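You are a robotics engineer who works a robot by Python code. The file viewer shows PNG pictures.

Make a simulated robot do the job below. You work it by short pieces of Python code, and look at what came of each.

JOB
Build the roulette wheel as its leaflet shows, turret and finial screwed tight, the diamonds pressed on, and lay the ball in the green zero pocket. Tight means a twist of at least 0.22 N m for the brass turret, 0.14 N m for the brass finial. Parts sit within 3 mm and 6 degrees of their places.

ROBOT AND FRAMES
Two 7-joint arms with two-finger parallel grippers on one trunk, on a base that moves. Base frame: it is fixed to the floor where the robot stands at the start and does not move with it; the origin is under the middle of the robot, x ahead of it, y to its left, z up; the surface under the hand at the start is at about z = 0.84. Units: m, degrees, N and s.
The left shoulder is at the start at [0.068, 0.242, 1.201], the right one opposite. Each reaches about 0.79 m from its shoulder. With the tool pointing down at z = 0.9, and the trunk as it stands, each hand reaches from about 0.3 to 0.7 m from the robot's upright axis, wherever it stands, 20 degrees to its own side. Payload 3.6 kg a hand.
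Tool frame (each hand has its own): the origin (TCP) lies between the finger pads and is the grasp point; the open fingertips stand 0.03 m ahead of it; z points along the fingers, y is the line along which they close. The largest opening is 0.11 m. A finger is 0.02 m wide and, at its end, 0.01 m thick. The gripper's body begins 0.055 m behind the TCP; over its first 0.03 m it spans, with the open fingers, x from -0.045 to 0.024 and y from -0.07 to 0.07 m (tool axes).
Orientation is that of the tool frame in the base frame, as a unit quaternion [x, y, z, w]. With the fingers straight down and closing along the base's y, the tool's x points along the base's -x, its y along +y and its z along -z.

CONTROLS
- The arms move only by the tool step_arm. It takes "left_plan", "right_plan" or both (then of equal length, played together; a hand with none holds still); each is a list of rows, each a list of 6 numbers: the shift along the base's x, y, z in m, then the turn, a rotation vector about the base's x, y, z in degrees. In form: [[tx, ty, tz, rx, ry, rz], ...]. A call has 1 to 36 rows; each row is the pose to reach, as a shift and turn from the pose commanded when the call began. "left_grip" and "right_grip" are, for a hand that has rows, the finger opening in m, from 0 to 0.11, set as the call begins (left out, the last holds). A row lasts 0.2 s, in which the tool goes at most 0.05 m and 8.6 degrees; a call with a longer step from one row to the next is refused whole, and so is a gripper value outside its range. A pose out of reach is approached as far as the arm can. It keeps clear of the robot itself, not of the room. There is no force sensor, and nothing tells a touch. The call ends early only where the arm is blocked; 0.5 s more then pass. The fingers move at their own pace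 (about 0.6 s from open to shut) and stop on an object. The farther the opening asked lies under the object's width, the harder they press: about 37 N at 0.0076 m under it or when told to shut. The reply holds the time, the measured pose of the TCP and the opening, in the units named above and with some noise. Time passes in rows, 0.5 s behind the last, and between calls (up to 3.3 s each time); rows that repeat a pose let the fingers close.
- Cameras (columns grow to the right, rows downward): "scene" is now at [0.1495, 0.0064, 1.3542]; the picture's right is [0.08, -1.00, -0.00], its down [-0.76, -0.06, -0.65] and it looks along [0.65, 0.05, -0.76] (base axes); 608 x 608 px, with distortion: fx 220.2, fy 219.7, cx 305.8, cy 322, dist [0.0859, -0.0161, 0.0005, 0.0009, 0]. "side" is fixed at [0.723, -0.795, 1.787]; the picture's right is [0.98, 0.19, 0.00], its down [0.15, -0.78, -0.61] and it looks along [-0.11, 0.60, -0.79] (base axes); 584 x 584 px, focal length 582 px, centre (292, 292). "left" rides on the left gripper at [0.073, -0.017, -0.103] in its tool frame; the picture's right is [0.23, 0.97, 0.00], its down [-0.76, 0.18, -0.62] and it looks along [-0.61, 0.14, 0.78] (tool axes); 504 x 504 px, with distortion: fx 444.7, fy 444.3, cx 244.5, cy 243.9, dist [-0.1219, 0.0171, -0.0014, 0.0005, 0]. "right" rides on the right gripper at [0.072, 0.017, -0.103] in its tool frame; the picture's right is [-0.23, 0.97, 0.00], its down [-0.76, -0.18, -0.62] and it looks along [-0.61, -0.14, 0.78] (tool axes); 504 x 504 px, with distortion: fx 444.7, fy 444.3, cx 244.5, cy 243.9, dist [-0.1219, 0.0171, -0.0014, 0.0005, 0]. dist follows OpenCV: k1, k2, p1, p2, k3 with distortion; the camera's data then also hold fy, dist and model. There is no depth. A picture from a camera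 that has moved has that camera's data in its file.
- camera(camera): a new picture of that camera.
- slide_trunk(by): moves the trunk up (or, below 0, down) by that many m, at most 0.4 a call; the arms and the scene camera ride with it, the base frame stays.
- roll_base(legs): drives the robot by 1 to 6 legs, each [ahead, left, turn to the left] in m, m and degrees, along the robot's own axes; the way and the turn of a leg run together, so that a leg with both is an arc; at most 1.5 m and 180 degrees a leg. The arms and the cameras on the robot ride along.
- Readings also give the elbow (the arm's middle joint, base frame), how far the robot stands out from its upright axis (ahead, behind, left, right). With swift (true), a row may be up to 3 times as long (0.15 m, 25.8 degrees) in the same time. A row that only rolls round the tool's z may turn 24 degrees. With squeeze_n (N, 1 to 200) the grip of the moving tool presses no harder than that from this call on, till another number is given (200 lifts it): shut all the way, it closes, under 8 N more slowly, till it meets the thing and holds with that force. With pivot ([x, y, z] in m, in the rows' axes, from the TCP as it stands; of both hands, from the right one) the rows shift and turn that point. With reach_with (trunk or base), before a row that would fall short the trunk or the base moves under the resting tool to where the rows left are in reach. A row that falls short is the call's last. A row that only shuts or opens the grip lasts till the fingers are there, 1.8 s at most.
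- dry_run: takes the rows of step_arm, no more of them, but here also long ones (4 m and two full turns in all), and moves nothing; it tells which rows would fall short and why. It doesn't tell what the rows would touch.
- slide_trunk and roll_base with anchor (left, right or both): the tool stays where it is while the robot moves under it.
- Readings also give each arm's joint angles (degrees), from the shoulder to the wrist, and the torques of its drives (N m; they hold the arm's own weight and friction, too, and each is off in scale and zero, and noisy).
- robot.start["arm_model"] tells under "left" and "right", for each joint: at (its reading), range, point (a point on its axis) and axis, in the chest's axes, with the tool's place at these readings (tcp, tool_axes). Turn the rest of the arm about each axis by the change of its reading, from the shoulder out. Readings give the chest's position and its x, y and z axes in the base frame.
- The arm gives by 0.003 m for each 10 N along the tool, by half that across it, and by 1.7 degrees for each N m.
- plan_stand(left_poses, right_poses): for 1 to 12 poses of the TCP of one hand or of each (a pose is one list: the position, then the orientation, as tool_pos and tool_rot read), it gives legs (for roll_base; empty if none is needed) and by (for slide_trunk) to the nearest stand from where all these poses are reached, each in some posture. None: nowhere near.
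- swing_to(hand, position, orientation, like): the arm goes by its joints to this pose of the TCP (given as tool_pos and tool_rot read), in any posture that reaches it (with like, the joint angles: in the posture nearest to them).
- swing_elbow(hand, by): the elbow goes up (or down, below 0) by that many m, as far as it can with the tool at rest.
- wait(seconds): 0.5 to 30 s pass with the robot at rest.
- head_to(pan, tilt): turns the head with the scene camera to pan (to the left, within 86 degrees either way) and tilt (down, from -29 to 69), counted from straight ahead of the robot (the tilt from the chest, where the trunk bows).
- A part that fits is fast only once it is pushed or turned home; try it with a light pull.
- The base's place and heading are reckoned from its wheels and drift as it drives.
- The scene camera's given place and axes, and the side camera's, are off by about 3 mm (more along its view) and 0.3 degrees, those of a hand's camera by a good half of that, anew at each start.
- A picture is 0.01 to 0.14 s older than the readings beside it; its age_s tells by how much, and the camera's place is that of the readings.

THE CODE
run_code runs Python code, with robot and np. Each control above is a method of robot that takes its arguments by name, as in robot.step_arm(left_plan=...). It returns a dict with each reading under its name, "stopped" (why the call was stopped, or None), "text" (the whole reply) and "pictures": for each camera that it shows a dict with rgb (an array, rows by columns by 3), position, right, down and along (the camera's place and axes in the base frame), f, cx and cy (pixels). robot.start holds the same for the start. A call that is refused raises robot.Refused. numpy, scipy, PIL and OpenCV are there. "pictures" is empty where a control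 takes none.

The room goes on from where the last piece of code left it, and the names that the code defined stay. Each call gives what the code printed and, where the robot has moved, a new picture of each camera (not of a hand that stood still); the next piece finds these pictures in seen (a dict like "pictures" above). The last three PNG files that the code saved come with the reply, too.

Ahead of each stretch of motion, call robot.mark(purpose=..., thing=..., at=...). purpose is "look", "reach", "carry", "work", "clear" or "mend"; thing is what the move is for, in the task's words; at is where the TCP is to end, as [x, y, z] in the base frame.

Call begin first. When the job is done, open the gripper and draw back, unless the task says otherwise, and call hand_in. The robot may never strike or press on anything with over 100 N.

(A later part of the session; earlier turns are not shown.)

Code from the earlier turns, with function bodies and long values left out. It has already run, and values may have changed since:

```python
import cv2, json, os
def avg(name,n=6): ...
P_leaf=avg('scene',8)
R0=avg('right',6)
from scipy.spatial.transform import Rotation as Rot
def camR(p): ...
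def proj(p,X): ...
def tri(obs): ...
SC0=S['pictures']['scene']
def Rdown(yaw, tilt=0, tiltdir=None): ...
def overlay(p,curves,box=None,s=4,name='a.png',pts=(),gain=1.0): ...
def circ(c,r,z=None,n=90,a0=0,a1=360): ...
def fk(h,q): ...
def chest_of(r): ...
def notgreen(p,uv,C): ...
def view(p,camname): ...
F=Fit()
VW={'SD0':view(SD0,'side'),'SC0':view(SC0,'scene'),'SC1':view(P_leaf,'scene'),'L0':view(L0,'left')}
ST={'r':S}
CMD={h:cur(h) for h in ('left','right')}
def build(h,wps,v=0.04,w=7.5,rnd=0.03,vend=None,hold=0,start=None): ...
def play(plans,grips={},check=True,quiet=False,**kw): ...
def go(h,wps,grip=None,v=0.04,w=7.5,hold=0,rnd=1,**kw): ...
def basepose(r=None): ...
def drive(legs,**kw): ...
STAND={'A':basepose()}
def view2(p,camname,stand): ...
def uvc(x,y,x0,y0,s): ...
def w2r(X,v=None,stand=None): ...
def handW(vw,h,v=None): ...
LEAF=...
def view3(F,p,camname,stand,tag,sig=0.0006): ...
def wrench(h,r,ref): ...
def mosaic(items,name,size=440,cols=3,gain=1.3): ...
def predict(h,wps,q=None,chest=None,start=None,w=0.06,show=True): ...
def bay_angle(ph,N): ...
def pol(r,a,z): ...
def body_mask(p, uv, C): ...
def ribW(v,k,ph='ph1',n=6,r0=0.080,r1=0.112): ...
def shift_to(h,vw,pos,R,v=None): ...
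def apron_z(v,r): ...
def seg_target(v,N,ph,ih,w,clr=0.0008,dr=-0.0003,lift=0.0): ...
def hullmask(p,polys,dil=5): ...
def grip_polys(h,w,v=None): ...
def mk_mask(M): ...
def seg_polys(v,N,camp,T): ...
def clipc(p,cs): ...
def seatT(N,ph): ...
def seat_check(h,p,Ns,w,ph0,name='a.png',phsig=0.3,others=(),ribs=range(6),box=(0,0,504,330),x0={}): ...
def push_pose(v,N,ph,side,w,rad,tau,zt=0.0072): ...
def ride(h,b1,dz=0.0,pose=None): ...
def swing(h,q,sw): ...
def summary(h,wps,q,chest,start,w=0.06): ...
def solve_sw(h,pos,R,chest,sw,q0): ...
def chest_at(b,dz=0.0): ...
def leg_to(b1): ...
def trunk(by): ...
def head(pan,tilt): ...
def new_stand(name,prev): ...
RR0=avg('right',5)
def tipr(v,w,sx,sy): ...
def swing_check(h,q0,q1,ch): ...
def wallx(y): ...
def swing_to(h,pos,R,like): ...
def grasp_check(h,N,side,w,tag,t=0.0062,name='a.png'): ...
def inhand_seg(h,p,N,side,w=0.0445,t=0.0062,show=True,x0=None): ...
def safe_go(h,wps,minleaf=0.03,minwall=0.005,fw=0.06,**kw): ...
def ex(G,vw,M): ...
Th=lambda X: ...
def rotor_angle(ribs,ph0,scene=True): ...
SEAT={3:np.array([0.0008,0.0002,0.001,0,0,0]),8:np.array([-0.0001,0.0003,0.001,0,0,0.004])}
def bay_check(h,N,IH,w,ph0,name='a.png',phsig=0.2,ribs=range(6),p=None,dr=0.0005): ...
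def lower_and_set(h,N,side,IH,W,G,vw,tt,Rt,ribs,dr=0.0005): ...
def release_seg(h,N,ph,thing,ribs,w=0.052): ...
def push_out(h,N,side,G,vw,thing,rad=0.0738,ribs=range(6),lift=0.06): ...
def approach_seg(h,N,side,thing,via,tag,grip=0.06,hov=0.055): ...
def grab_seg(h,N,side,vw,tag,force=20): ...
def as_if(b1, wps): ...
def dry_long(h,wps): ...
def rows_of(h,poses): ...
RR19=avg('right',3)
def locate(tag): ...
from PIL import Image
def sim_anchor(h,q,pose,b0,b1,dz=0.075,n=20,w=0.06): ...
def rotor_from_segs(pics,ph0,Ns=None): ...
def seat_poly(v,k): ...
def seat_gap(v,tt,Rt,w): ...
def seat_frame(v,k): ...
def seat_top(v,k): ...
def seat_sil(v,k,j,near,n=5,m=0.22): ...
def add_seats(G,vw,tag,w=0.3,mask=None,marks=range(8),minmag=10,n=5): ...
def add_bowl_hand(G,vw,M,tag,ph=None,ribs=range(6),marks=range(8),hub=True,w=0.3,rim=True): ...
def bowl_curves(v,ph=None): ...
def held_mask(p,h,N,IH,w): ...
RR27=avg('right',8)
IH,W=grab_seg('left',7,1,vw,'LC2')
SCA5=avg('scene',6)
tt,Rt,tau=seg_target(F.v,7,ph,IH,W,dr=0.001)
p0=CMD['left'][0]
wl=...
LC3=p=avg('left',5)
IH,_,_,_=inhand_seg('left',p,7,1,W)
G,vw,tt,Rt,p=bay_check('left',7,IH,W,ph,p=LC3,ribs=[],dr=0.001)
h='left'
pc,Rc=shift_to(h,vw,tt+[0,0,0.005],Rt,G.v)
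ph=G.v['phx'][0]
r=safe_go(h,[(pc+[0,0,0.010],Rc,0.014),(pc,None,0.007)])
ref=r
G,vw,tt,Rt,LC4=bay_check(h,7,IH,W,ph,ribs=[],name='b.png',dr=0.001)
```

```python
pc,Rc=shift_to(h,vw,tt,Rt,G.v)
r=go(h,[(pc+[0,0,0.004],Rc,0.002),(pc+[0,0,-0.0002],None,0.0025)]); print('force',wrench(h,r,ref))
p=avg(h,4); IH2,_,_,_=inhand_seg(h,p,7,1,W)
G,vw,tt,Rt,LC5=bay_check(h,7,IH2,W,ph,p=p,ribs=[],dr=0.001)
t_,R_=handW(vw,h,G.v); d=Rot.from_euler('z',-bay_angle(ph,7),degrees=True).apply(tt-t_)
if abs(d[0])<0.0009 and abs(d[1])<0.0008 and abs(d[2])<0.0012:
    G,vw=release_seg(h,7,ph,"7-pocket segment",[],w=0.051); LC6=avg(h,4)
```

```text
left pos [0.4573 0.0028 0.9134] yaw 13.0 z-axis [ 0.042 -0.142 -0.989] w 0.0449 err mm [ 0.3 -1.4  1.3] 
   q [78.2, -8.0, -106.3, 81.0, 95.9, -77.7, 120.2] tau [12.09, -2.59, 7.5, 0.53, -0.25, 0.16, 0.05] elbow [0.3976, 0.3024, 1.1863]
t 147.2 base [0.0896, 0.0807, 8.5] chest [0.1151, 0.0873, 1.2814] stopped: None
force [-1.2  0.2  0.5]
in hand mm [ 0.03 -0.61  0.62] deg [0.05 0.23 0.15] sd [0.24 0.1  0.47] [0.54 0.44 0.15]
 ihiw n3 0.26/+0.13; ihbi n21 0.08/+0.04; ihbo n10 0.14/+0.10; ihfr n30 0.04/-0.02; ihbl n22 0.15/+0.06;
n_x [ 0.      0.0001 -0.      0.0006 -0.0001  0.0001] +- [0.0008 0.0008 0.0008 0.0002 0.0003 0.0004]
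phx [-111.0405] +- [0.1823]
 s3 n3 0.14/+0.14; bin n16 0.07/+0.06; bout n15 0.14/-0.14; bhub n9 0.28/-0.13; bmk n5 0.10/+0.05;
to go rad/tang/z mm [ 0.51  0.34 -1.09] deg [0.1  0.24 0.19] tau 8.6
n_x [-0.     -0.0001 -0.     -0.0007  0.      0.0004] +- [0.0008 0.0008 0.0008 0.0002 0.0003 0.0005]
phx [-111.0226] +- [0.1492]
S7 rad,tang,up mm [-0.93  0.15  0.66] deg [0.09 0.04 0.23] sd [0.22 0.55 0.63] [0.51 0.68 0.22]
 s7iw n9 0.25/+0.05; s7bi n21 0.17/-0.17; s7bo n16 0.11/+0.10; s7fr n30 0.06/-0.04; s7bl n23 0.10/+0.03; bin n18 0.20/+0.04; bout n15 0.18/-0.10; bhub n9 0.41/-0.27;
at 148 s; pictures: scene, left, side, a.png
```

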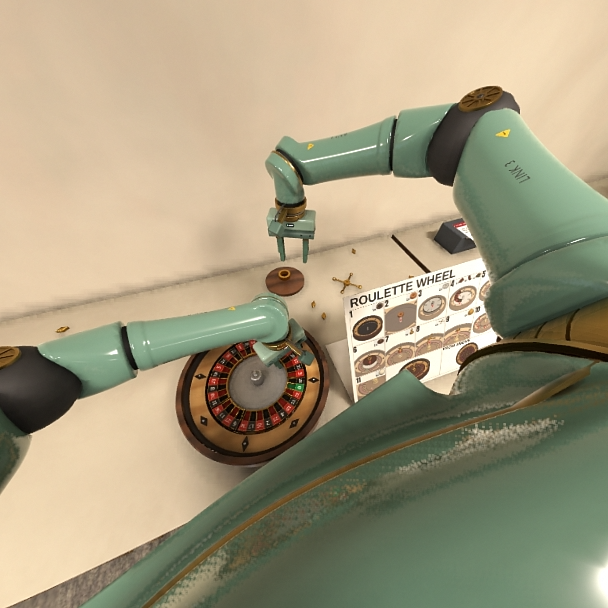

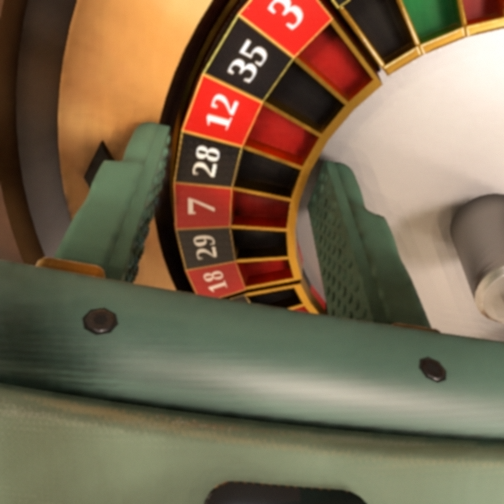

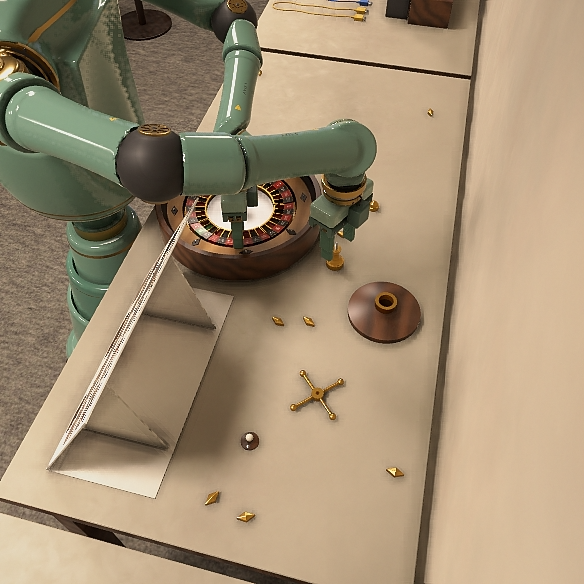

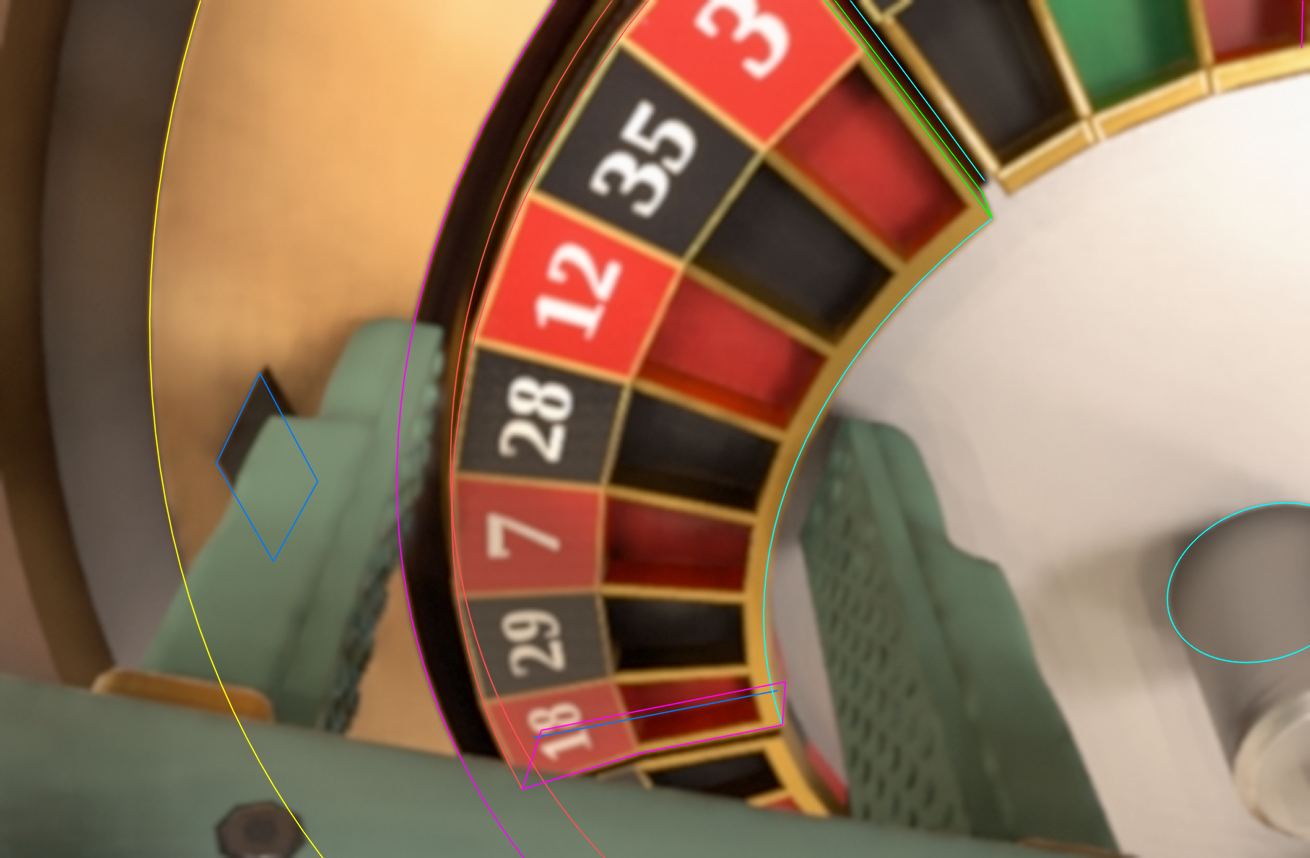

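```python
SEAT[7]=np.array([-0.0009,0.0002,0.0006,0,0,0.003])
SD6=avg('side',10)
pics=[('SD6',SD6,view(SD6,'side')),('RR27',RR27,view2(RR27,'right','A2')),('RR0',RR0,VW['RR0'] if 'RR0' in VW else view2(RR0,'right','R')),('R0',R0,view2(R0,'right',[k for k in STAND][0]))]
print(STAND.keys(), VW.keys())
items=[]
c=np.array([0.775,-0.10,0.855])
for nm in ['SD6','RR27','RR0','RR1','RR2','RR9','RR10','RR11','RR12','RR13','RR14','RR15','RR19','RR20','R0','RA0','R1']:
    if nm not in globals(): continue
    p=globals()[nm]; Y=(c-p['position'])@camR(p).T; uv=proj(p,c[None])[0]
    print(nm,Y.round(3),uv.round(0))
    if Y[2]>0 and 0<uv[0]<504 and 0<uv[1]<(330 if nm!='SD6' else 584) and np.hypot(*Y[:2])<0.8*Y[2]: items.append((p,uv,0.085*p['f']/Y[2]))
mosaic(items,'m.png',size=480,cols=3,gain=1.4)
```

```text
dict_keys(['A', 'R', 'R2', 'A2']) dict_keys(['SD0', 'SC0', 'SC1', 'L0', 'R0', 'SCA', 'LA0', 'LA1', 'RA0', 'R1', 'LA2', 'LA4', 'LA5', 'LA6', 'LA7', 'LA8', 'SCA2', 'LA9', 'LB1', 'SD3', 'SCA4', 'LB2', 'LB4', 'SCR', 'RR0', 'LB8', 'RR1', 'RR2', 'RR9', 'RR10', 'RR14', 'RR15', 'SCR3', 'RR21', 'RR22', 'RR23', 'RR24', 'RR18', 'LC1', 'LC2'])
SD6 [0.18  0.032 1.149] [383. 308.]
RR27 [ 0.074 -0.074  0.32 ] [347. 142.]
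RR0 [-0.119 -0.062  0.566] [152. 196.]
RR1 [-0.385 -0.005  0.23 ] [-343.  234.]
RR9 [-0.126 -0.075  0.17 ] [-58.  63.]
RR11 [-0.126 -0.042  0.126] [-148.  111.]
RR12 [-0.384  0.211  0.304] [-214.  494.]
RR13 [-0.387  0.191  0.319] [-204.  464.]
RR19 [-0.132  0.022  0.336] [ 73. 273.]
RR20 [-0.292  0.04   0.349] [-98. 290.]
R0 [0.242 0.07  0.562] [431. 298.]
RA0 [0.402 0.015 0.493] [581. 256.]
R1 [0.47  0.058 0.512] [615. 289.]
(340, 265, np.float64(5.580591756150298))
(228, 24, np.float64(2.030803096731081))
(85, 129, np.float64(3.5942281624456833))
(-39, 160, np.float64(2.131980255422441))
(364, 230, np.float64(3.5667992173496623))
at 148 s; pictures: m.png
```

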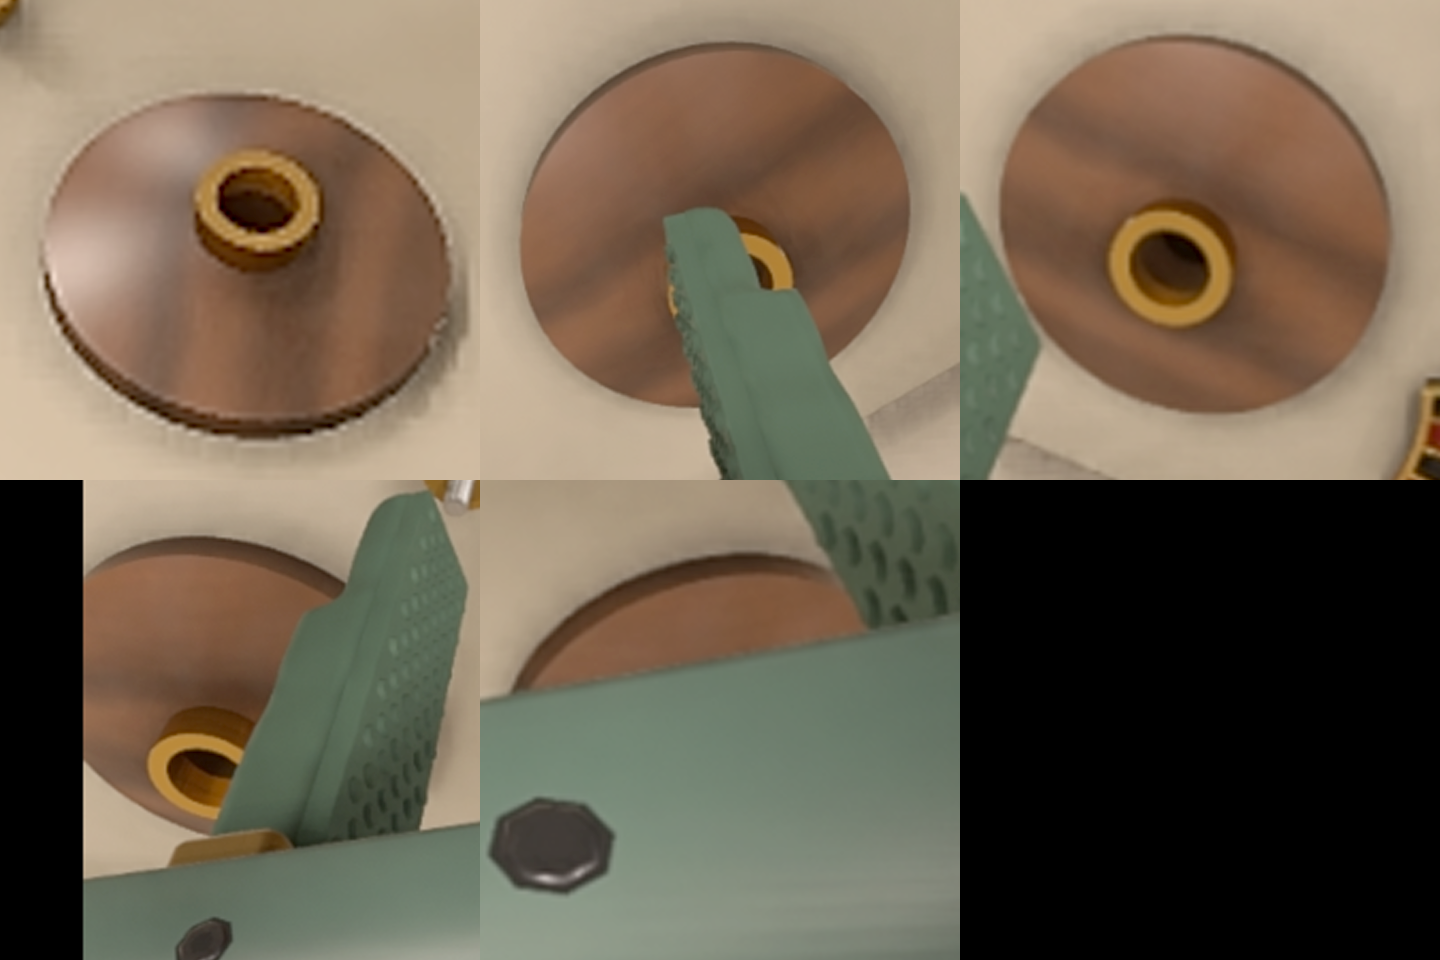

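```python
def add_ring(G,vw,cfn,rfn,part,tag,w=0.3,mask=notgreen,minmag=8,n=24,half=75):
    """cfn(v)->centre xyz of base, rfn(v)->(r,h); part: near/far/all"""
    cp=vw(G.v)['position']; c=cfn(G.v); d=np.degrees(np.arctan2(cp[1]-c[1],cp[0]-c[0]))
    a0,a1,nn={'near':(d-half,d+half,n),'far':(d+180-half,d+180+half,n),'all':(0,360*(1-1/(2*n)),2*n)}[part]
    G.edge(vw,lambda v:(lambda c,r:circ(c,r[0],c[2]+r[1],n=nn,a0=a0,a1=a1))(cfn(v),rfn(v)),w=w,minmag=minmag,mask=mask,tag=tag)
VW['SD6']=view(SD6,'side'); VW['RR27']=view3(F,RR27,'right','A2','RR27',0.001); VW['RR19']=view3(F,RR19,'right','R2','RR19',0.001)
print(RR19['position'])
qs=VW['SD6'](F.v); q0=VW['RR0'](F.v)
cc=tri([(qs,uvc(258,201,340,265,5.5806)),(q0,uvc(1170-960,263,85,129,3.594))]); print(cc)
```

```text
[0.5561 0.0445 1.1036]
(array([ 0.7767, -0.1076,  0.8794]), [array([-0.41,  0.17]), array([0.04, 0.69])])
at 148 s; pictures: none, as the robot has not moved
```

```python
F.par('cone',[0.7767,-0.1076],[0.005,0.005]); F.par('cn',[0.072,0.007,0.022,0.0405,0.014,0.027],[0.004]*6)  # R, edge h, collar r, collar top, hole r, collar foot
def cone_rings(G,vw,cfn,tag,mask,w=0.3,key='cn'):
    add_ring(G,vw,cfn,lambda v:(v[key][0],0),'near',tag+'b',w,mask)
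    add_ring(G,vw,cfn,lambda v:(v[key][0],v[key][1]),'far',tag+'t',w,mask)
    add_ring(G,vw,cfn,lambda v:(v[key][2],v[key][3]),'all',tag+'c',w,mask,n=12)
    add_ring(G,vw,cfn,lambda v:(v[key][4],v[key][3]),'all',tag+'h',w,mask,n=10)
ccf=lambda v:np.r_[v['cone'],v['tab'][0]]
for nm,w_ in [('SD6',None),('RR0',0.06),('RR27',0.051),('RR19',0.052)]:
    p=globals()[nm]; cone_rings(F,VW[nm],ccf,nm+'cn',notgreen)
F.solve((5,3,2,1.2),show=('cone','cn','tab')); 
for nm in ['SD6','RR0','RR27','RR19']: F.report(nm+'cn')
def cone_curves(v,c):
    R,he,rc,hc,rh,hb=v['cn']; return [circ(c,R,c[2]),circ(c,R,c[2]+he),circ(c,rc,c[2]+hc),circ(c,rh,c[2]+hc),circ(c,rc,c[2]+hb)]
def panel(items,name,size=480,cols=3,gain=1.4):
    """items: (picture view, curves, centre point, half size in m)"""
    ims=[]
    for q,cs,c,hm in items:
        Y=(np.asarray(c)-q['position'])@camR(q).T; uv=proj(q,np.asarray(c)[None])[0]; half=hm*q['f']/Y[2]
        x0=uv[0]-half;y0=uv[1]-half; s=size/(2*half); M=np.array([[s,0,(0.5-x0)*s-.5],[0,s,(0.5-y0)*s-.5]])
        im=cv2.warpAffine(q['rgb'],M,(size,size),flags=cv2.INTER_CUBIC); im=np.ascontiguousarray((255*(im/255.)**(1/gain)).astype(np.uint8))
        cols_=[(0,255,255),(255,0,255),(0,255,0),(255,255,0),(0,120,255),(255,80,80)]
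        for i,C in enumerate(cs):
            u=(proj(q,C)-[x0,y0]+.5)*s-.5; cv2.polylines(im,[np.round(u*16).astype(np.int32)],False,cols_[i%6],1,cv2.LINE_AA,4)
        ims.append(im)
    cols=min(cols,len(ims))
    while len(ims)%cols: ims.append(np.zeros_like(ims[0]))
    Image.fromarray(np.vstack([np.hstack(ims[i:i+cols]) for i in range(0,len(ims),cols)])).save(name)
c=ccf(F.v); panel([(VW[nm](F.v),cone_curves(F.v,c),c+[0,0,0.015],0.085) for nm in ['SD6','RR0','RR27','RR19']],'m.png',size=640,cols=2)
```

```text
tab [0.8391] +- [0.0007]
cone [ 0.7772 -0.1072] +- [0.0008 0.0008]
cn [0.0715 0.0109 0.021  0.0414 0.0143 0.027 ] +- [0.0004 0.001  0.0003 0.0007 0.0003 0.004 ]
 SD6cnb n24 0.16/+0.00; SD6cnt n25 0.08/-0.03; SD6cnc n25 0.09/+0.03; SD6cnh n21 0.14/-0.01;
 RR0cnb n25 0.17/-0.17; RR0cnt n21 0.12/-0.09; RR0cnc n25 0.05/-0.01; RR0cnh n21 0.09/-0.06;
 RR27cnb n21 0.11/+0.04; RR27cnt n18 0.09/+0.05; RR27cnc n8 0.09/+0.06; RR27cnh n3 0.24/+0.24;
 RR19cnb n12 0.18/+0.18; RR19cnt n7 0.19/+0.19; RR19cnc n15 0.11/-0.06; RR19cnh n14 0.06/-0.01;
at 148 s; pictures: m.png
```

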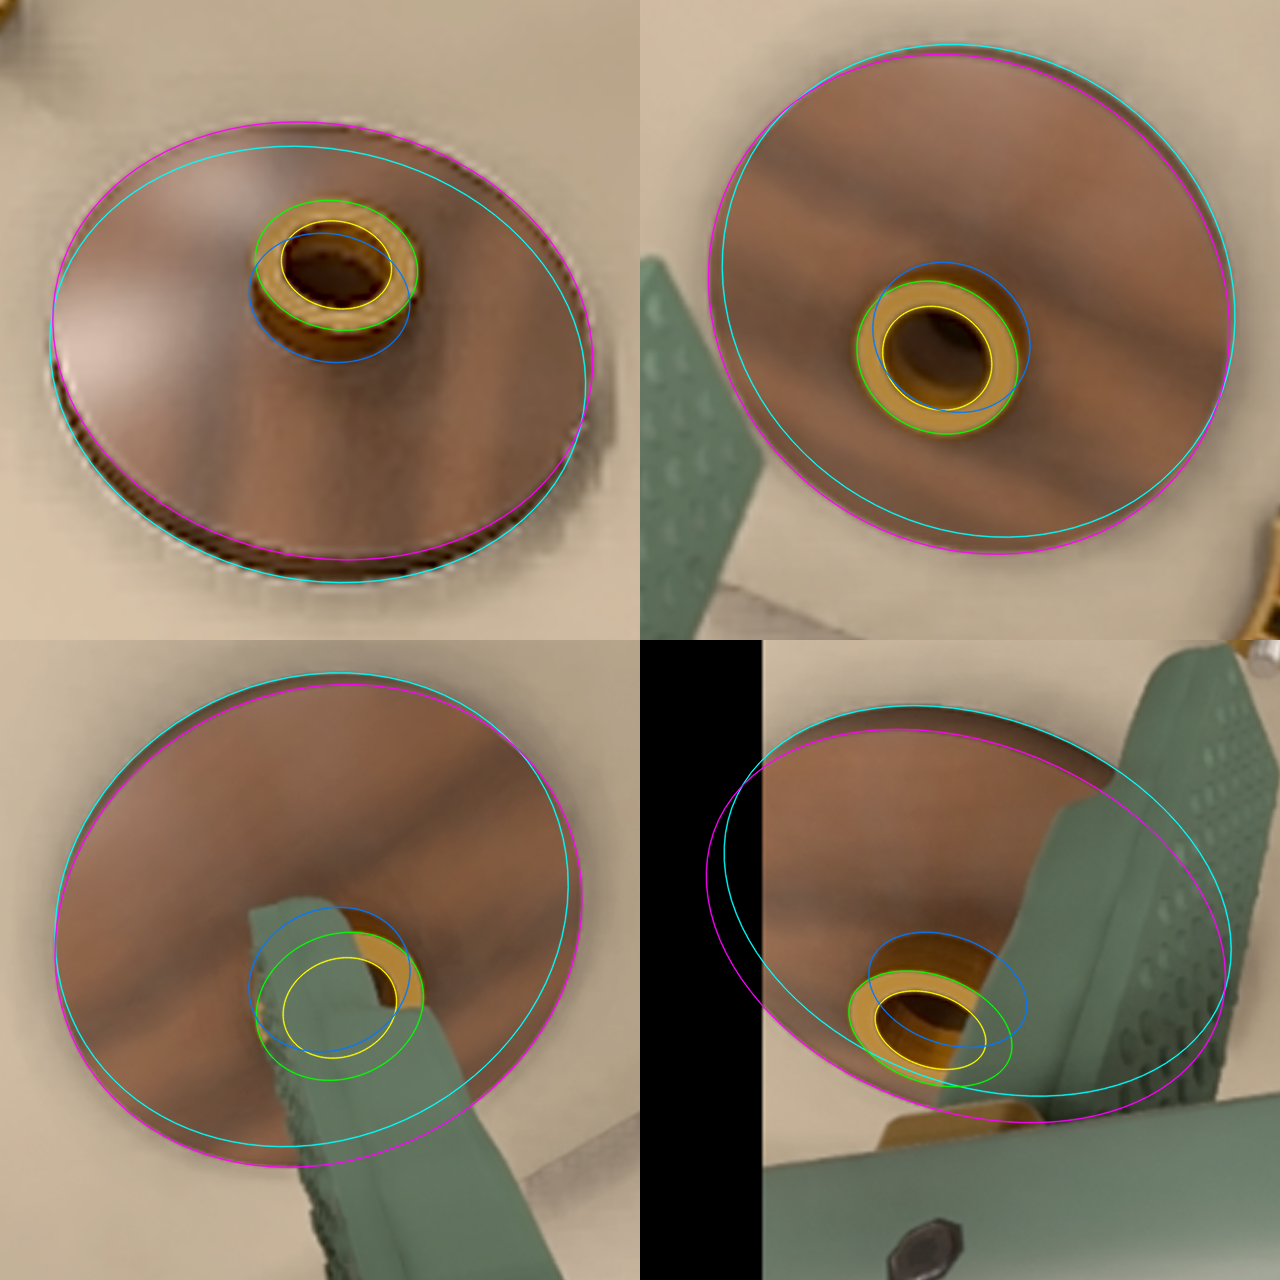

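```python
import os
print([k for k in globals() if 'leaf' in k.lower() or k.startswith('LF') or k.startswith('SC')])
print([f for f in os.listdir('.') if f.endswith('.png')])
for nm in ['SC0','SC1','SCA','SCA4']:
    if nm in globals():
        p=globals()[nm]; print(nm,p['position'],proj(p,np.array([[0.43,-0.117,1.103],[0.405,-0.53,1.10],[0.27,-0.11,0.84],[0.25,-0.52,0.84]])).round(0))
```

```text
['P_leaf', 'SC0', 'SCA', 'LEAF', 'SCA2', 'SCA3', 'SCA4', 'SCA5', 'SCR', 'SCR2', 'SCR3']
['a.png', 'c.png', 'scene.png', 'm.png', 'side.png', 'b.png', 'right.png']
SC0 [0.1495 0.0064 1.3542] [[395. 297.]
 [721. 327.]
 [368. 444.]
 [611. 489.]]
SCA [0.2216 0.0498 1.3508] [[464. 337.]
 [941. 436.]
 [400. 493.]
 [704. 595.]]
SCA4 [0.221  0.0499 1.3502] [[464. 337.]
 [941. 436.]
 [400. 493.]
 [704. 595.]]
at 148 s; pictures: none, as the robot has not moved
```

```python
print(type(P_leaf), type(LEAF))
p=P_leaf if isinstance(P_leaf,dict) else SC0
print(p['position'],p['along'])
Image.fromarray(p['rgb']).resize((1216,1216),Image.BICUBIC).save('c.png')
```

```text
<class 'dict'> <class 'numpy.ndarray'>
[ 0.1296 -0.0515  1.3534] [ 0.4782 -0.4285 -0.7667]
at 148 s; pictures: c.png
```

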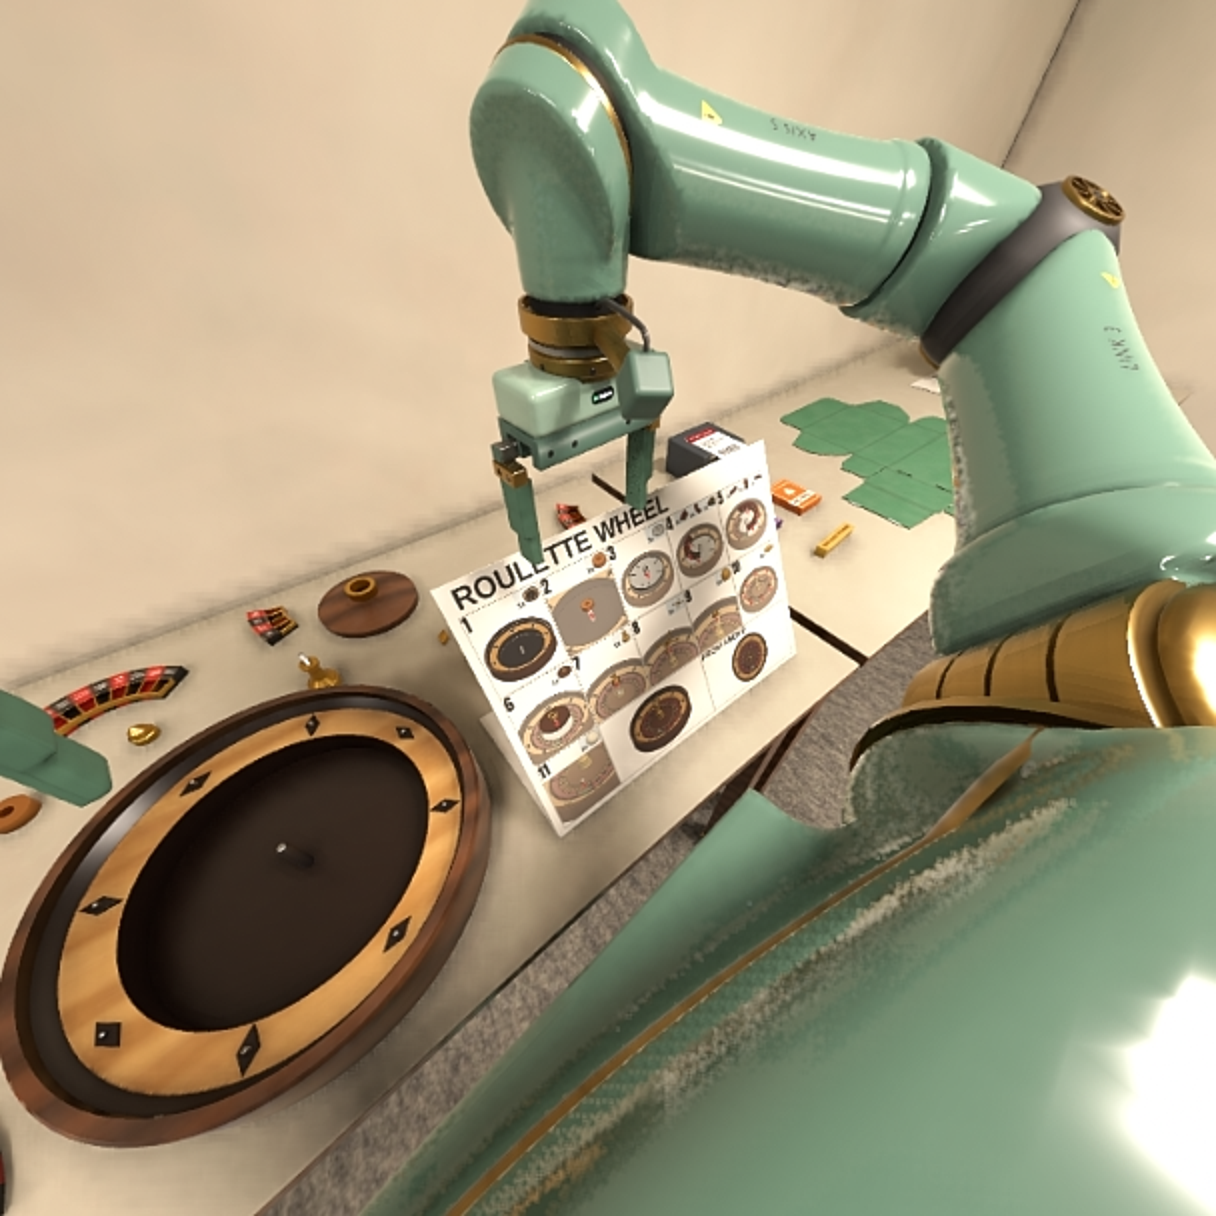

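```python
print(robot.start['arm_model']['left'][0] if isinstance(robot.start['arm_model']['left'],list) else robot.start['arm_model']['left'].keys())
Bc=np.r_[F.v['B'],0]
def hold_pose(a,tilt,r=0.106,z=0.8825,back=0.0):
    R=Rdown(a-180,tilt,a+180); tip=Bc+pol(r,a,z)
    return tip-R.apply([0.0097,0,0.03])-R.apply([0,0,back]),R
bR=(0.0965,-0.091,54.5); chR=chest_at(bR,0.075); ch=chest_of(ST['r'])
p0,Rc=CMD['left']; up=Rc.apply([0,0,-1])
wl0=[(p0+up*0.004+[0,0,0.004],None),(p0+up*0.004+[0,0,0.075],None)]
for a,tilt in [(120,42),(135,42),(150,42)]:
    hp=hold_pose(a,tilt); pre=(hp[0]+pol(0.06,a,0.075),hp[1]); print(a,hp[0],pre[0])
    q1,st=summary('left',wl0+[(pre[0]+[0,0,0.02],Rdown(a-180))],np.array(ST['r']['left_joint angles']),ch,CMD['left'])
    q2=sim_anchor('left',q1,st,basepose(),bR)
    q3,_=summary('left',[pre,hp],q2,chR,st); print('   elbow',fk('left',q3)[2][3] if False else '')
    q1,st=summary('left',wl0+[(pre[0]+[0.03,-0.03,0.03],Rdown(a-170,15,a+180)),pre],np.array(ST['r']['left_joint angles']),ch,CMD['left'])
    q2=sim_anchor('left',q1,st,basepose(),bR)
```

```text
dict_keys(['at', 'range', 'point', 'axis', 'slides', 'tcp', 'tool_axes'])
120 [0.3782 0.1934 0.9113] [0.3482 0.2453 0.9863]
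    70/15j2 72/15j2 87/7j4 end [  90.   36. -105.  137.  104.  -97.   63.]
   anchor left leaf 0.314 marg 8 j4 [  85.   11.  -94.   93.  113. -103.    0.] err 0.0000
    316/37j2 264/37j2 end [ 55.  15. -75.  80. 110. -74. -42.]
   elbow 
    70/15j2 72/15j2 90/7j4 295/0j4! end [  65.   66. -101.  144.   48.  -45.   35.]
   anchor left leaf 0.317 marg 1 j4 [ 81.  25. -98.  89. 133. -61. -50.] err 0.0000
135 [0.3536 0.1745 0.9113] [0.3112 0.2169 0.9863]
    70/15j2 72/15j2 86/2j4 end [  92.   28. -109.  141.  101.  -95.   90.]
   anchor left leaf 0.287 marg 3 j4 [  87.   14.  -98.  105.  112. -100.   23.] err 0.0000
    286/33j4 238/37j4 end [ 53.  23. -80.  97.  91. -60. -20.]
   elbow 
    70/15j2 72/15j2 86/1j4 266/0j4! end [  72.   55. -121.  144.   21.  -71.   85.]
   anchor left leaf 0.284 marg 0 j3 [ 115.   12. -147.  109.   31.   15.   45.] err 0.0045
150 [0.3347 0.1499 0.9113] [0.2828 0.1799 0.9863]
    70/15j2 72/15j2 81/2j4 end [  94.   17. -111.  142.  100.  -92.  116.]
   anchor left leaf 0.255 marg 2 j4 [  90.   14. -101.  114.  110.  -97.   46.] err 0.0000
    250/18j4 210/21j4 end [ 53.  27. -88. 110.  64. -52.  13.]
   elbow 
    70/15j2 72/15j2 82/0j4 221/0j4! end [  84.   16. -140.  144.   39. -120.  153.]
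   anchor left leaf 0.250 marg 0 j3 [ 112.   17. -144.  126.   -6.  -17.  106.] err 0.0000
at 148 s; pictures: none, as the robot has not moved
```

```python
pkl=(np.array([0.375,0.275,1.015]),Rdown(-45))
wl=[(p0+up*0.004+[0,0,0.004],None,0.006),(p0+up*0.004+[0,0,0.075],None,0.03),((0.43,0.11,1.01),Rdown(-10)),pkl]
q1,st=summary('left',[(w_[0],w_[1]) for w_ in wl],np.array(ST['r']['left_joint angles']),ch,CMD['left'])
q2=sim_anchor('left',q1,st,basepose(),bR); hp=hold_pose(135,42); pre=(hp[0]+pol(0.06,135,0.075),hp[1]); summary('left',[pre,hp],q2,chR,st)
sim_anchor('right',np.array(ST['r']['right_joint angles']),CMD['right'],basepose(),bR)
robot.mark(purpose="clear", thing="7-pocket segment", at=list(pkl[0]))
r=safe_go('left',wl,v=0.045,w=7.5)
LC7=avg('left',5); SCA6=avg('scene',6); SD7=avg('side',6)
print(leg_to(bR))
```

```text
70/15j2 72/15j2 89/20j2 178/10j4 end [  90.   42. -103.  133.  107.  -97.   68.]
   anchor left leaf 0.330 marg 11 j4 [  85.    8.  -91.   82.  114. -104.    8.] err 0.0000
    286/34j4 238/37j4 end [ 50.  22. -77.  97.  90. -63. -20.]
   anchor right leaf 0.107 marg 24 j3 [ 121.   97. -121.  117. -128.  105. -109.] err 0.0000
model: leaf 0.070 wall 0.399 low 0.129 margin 11 j4 [  90.   42. -103.  133.  107.  -97.   68.]
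left pos [0.3745 0.2734 1.015 ] yaw -44.9 z-axis [-0.002 -0.006 -1.   ] w 0.0511 err mm [-0.5 -1.6  0. ] 
   q [90.6, 42.5, -102.3, 133.9, 107.1, -97.2, 68.7] tau [9.67, -0.7, 6.38, 0.86, -0.04, 0.02, -0.07] elbow [0.3133, 0.5508, 1.2552]
t 151.7 base [0.0896, 0.0807, 8.5] chest [0.1146, 0.087, 1.2774] stopped: None
[-0.08612426957500345, -0.15410926440239275, 46.0]
at 152 s; pictures: scene, left, side
```

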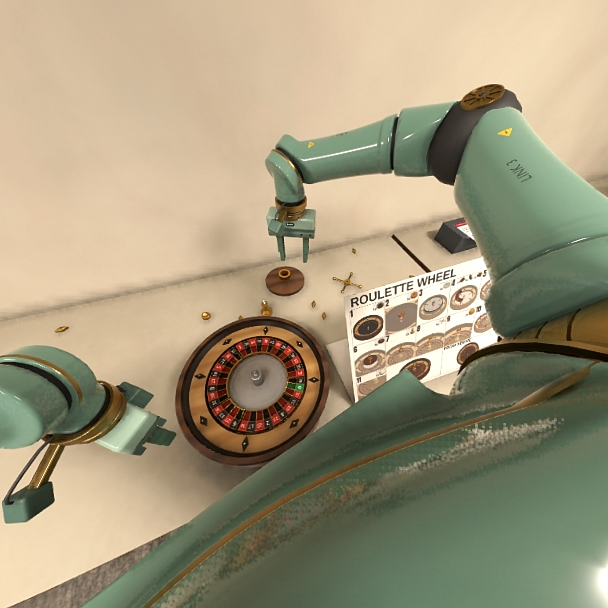

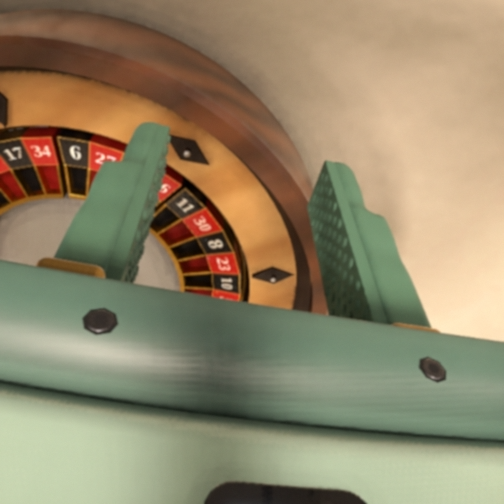

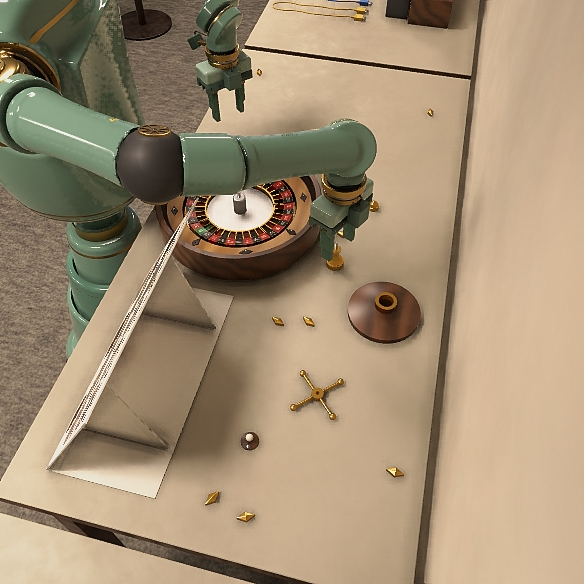

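```python
robot.mark(purpose="reach", thing="cone", at=[0.777,-0.107,0.898])
keep={h:CMD[h] for h in CMD}
r=drive([leg_to(bR)],anchor='both')
print({h:((CMD[h][0]-keep[h][0])*1e3).round(1) for h in CMD})
```

```text
left pos [0.3716 0.2755 1.0135] yaw -44.8 z-axis [ 0.002 -0.001 -1.   ] w 0.0511 err mm [0. 0. 0.] 
   q [85.7, 7.4, -91.9, 82.4, 114.4, -103.7, 8.3] tau [13.62, -0.9, 7.5, 0.59, -0.06, 0.05, 0.0] elbow [0.0936, 0.3501, 1.2309]
right pos [ 0.6738 -0.1066  1.0471] yaw -30.0 z-axis [-0.002  0.001 -1.   ] w 0.0509 err mm [0. 0. 0.] 
   q [115.9, 97.2, -116.9, 116.3, -127.4, 104.0, -108.0] tau [4.68, -4.2, 7.15, 0.15, -0.03, -0.15, 0.03] elbow [0.5716, -0.3752, 1.2607]
t 158.6 base [0.0958, -0.0886, 54.6] chest [0.1097, -0.0659, 1.2778] stopped: None
{'left': array([-3.4,  0.5, -1.5]), 'right': array([-1.2,  3.4, -2.9])}
at 159 s; pictures: scene, right, side
```

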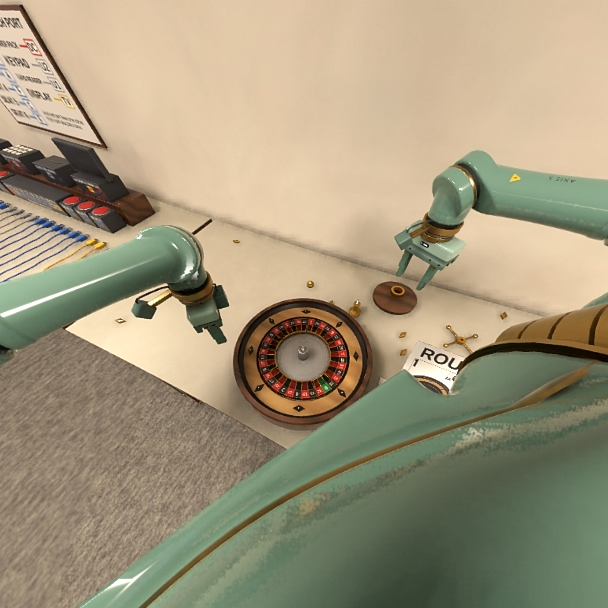

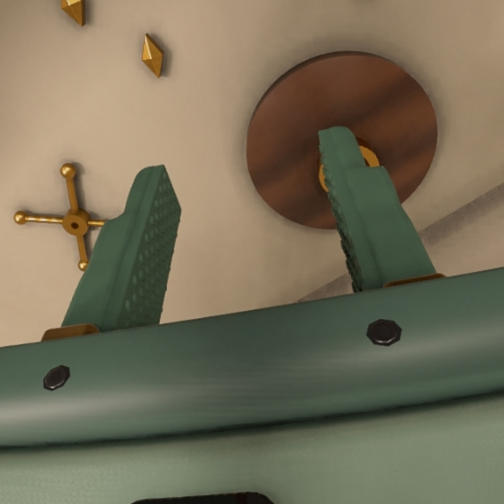

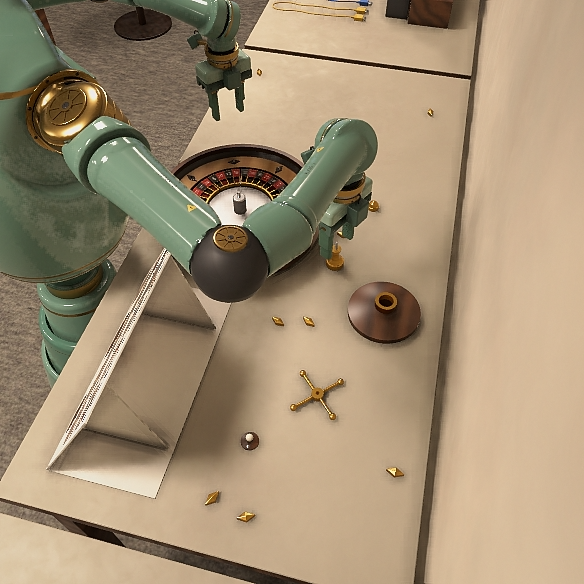

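```python
new_stand('R3','A2'); SCR4=locate('SCR4')
ch=chest_of(ST['r']); qr=np.array(ST['r']['right_joint angles'])
zp=F.v['zr'][0]+F.v['hub'][1]; print('plate',zp,F.v['hub'],F.v['zr'])
gc=np.r_[F.v['cone'],F.v['tab'][0]+0.027+0.0015+0.03]; pcn=np.r_[F.v['B'],zp+0.027+0.0015+0.03]; print(gc,pcn)
for yw in (-30,):
    predict('right',[(gc+[0,0,0.05],Rdown(yw)),(gc,None),(gc+[0,0,0.09],None),((0.62,0.0,1.01),None),(pcn+[0,0,0.08],None),(pcn,None)])
```

```text
d_R3 [-0.0013  0.0003 -0.0032] +- [0.0013 0.0017 0.0041]
 SCR4in n84 0.09/+0.01; SCR4out n91 0.12/-0.01; SCR4rim n76 0.18/-0.09; SCR4mk n127 0.12/+0.02;
plate 0.8707803325156587 [0.0141 0.0043 0.044  0.0569] [0.8665]
[ 0.7772 -0.1072  0.8976] [0.4377 0.0904 0.9293]
   [ 0.777 -0.107  0.948] q [ 105.   80. -129.   84. -105.   73. -114.] err 0.000 marg 18 j3 sw -69 leaf 0.108 upper wall 0.062 low 0.16
   [ 0.777 -0.107  0.898] q [  96.   75. -130.   78.  -97.   61. -112.] err 0.000 marg 17 j3 sw -61 leaf 0.108 upper wall 0.062 low 0.11
   [ 0.777 -0.107  0.988] q [ 112.   84. -128.   87. -110.   82. -117.] err 0.000 marg 17 j3 sw -76 leaf 0.110 upper wall 0.062 low 0.14
   [0.62 0.   1.01] q [ 112.   75. -126.  117. -119.   85.  -79.] err 0.000 marg 19 j3 sw -77 leaf 0.114 upper wall 0.082 low 0.21
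   [0.438 0.09  1.009] q [ 103.   45. -116.  129. -122.   84.  -36.] err 0.000 marg 15 j4 sw -74 leaf 0.114 hand wall 0.193 low 0.23
   [0.438 0.09  0.929] q [  92.   42. -120.  122. -131.   76.  -31.] err 0.000 marg 17 j4 sw -72 leaf 0.106 upper wall 0.208 low 0.15
at 159 s; pictures: none, as the robot has not moved
```

```python
HA,HT=135,42
pre=hold_pose(HA,HT,r=0.100,back=0.105); prer=(w2r(pre[0]),pre[1]); print(pre[0])
gcr=w2r(gc); Rc0=Rdown(-60)
robot.mark(purpose="reach", thing="cone", at=list(gcr))
a=build('right',[(gcr+[-0.01,0,0.085],Rc0),(gcr+[0,0,0.045],Rc0,0.02)],v=0.035,w=7)
b=build('left',[prer],v=0.02,w=7.5); print(len(a),len(b))
summary('left',[prer],np.array(ST['r']['left_joint angles']),ch,CMD['left']); summary('right',[(gcr+[0,0,0.045],Rc0)],qr,ch,CMD['right'])
r=play({'right':a,'left':b},{'right':0.058,'left':0.07})
RR28=avg('right',5); LD0=avg('left',6)
VW['RR28']=view3(F,RR28,'right','R3','RR28',0.001); cone_rings(F,VW['RR28'],ccf,'RR28cn',mk_mask(hullmask(RR28,grip_polys('right',0.058),3)))
add_ring(F,VW['RR28'],ccf,lambda v:(v['cn'][2],v['cn'][5]),'near','RR28cnf',0.3,mk_mask(hullmask(RR28,grip_polys('right',0.058),3)),minmag=5,n=12,half=60)
F.solve((7,3,1.2),show=('cone','cn','d_R3','n_RR28')); F.report('RR28')
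overlay(VW['RR28'](F.v),cone_curves(F.v,ccf(F.v)),(0,0,504,330),2.4,'a.png',gain=1.4);
```

```text
[0.3082 0.2199 0.9893]
8 8
    290/35j4 end [ 58.  33. -74. 109. 102. -69. -16.]
    108/17j3 end [ 104.   79. -130.   83. -103.   71.  -84.]
right pos [ 0.7778 -0.1021  0.9422] yaw -60.0 z-axis [-0.004 -0.002 -1.   ] w 0.0577 err mm [-0.8  3.3 -0.4] 
   q [100.1, 79.8, -124.6, 82.7, -104.8, 72.3, -84.1] tau [8.31, -0.05, 6.8, -0.58, -0.14, -0.2, 0.0] elbow [0.6133, -0.2978, 1.2686]
left pos [0.3099 0.2199 0.9912] yaw -45.2 z-axis [ 0.469 -0.472 -0.746] w 0.0698 err mm [ 1.4 -0.4  1.9] 
   q [58.9, 33.2, -73.9, 109.3, 102.3, -69.3, -15.7] tau [11.09, -0.23, 7.26, 2.21, 0.42, 0.41, -0.12] elbow [-0.0614, 0.3629, 1.1222]
t 160.6 base [0.0958, -0.0886, 54.5] chest [0.1098, -0.0661, 1.2778] stopped: None
cone [ 0.7772 -0.1073] +- [0.0007 0.0007]
cn [0.0715 0.011  0.021  0.0414 0.0145 0.0276] +- [0.0004 0.001  0.0002 0.0007 0.0002 0.0012]
d_R3 [-0.0012  0.0001 -0.0015] +- [0.0009 0.0016 0.003 ]
n_RR28 [ 0.0001 -0.      0.     -0.0001 -0.0005  0.    ] +- [0.0008 0.0008 0.0008 0.0008 0.0008 0.0008]
 RR28cnt n14 0.08/+0.05; RR28cnc n25 0.06/-0.04; RR28cnh n21 0.14/+0.14; RR28cnf n11 0.10/-0.05;
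at 161 s; pictures: scene, right, left, side, a.png
```

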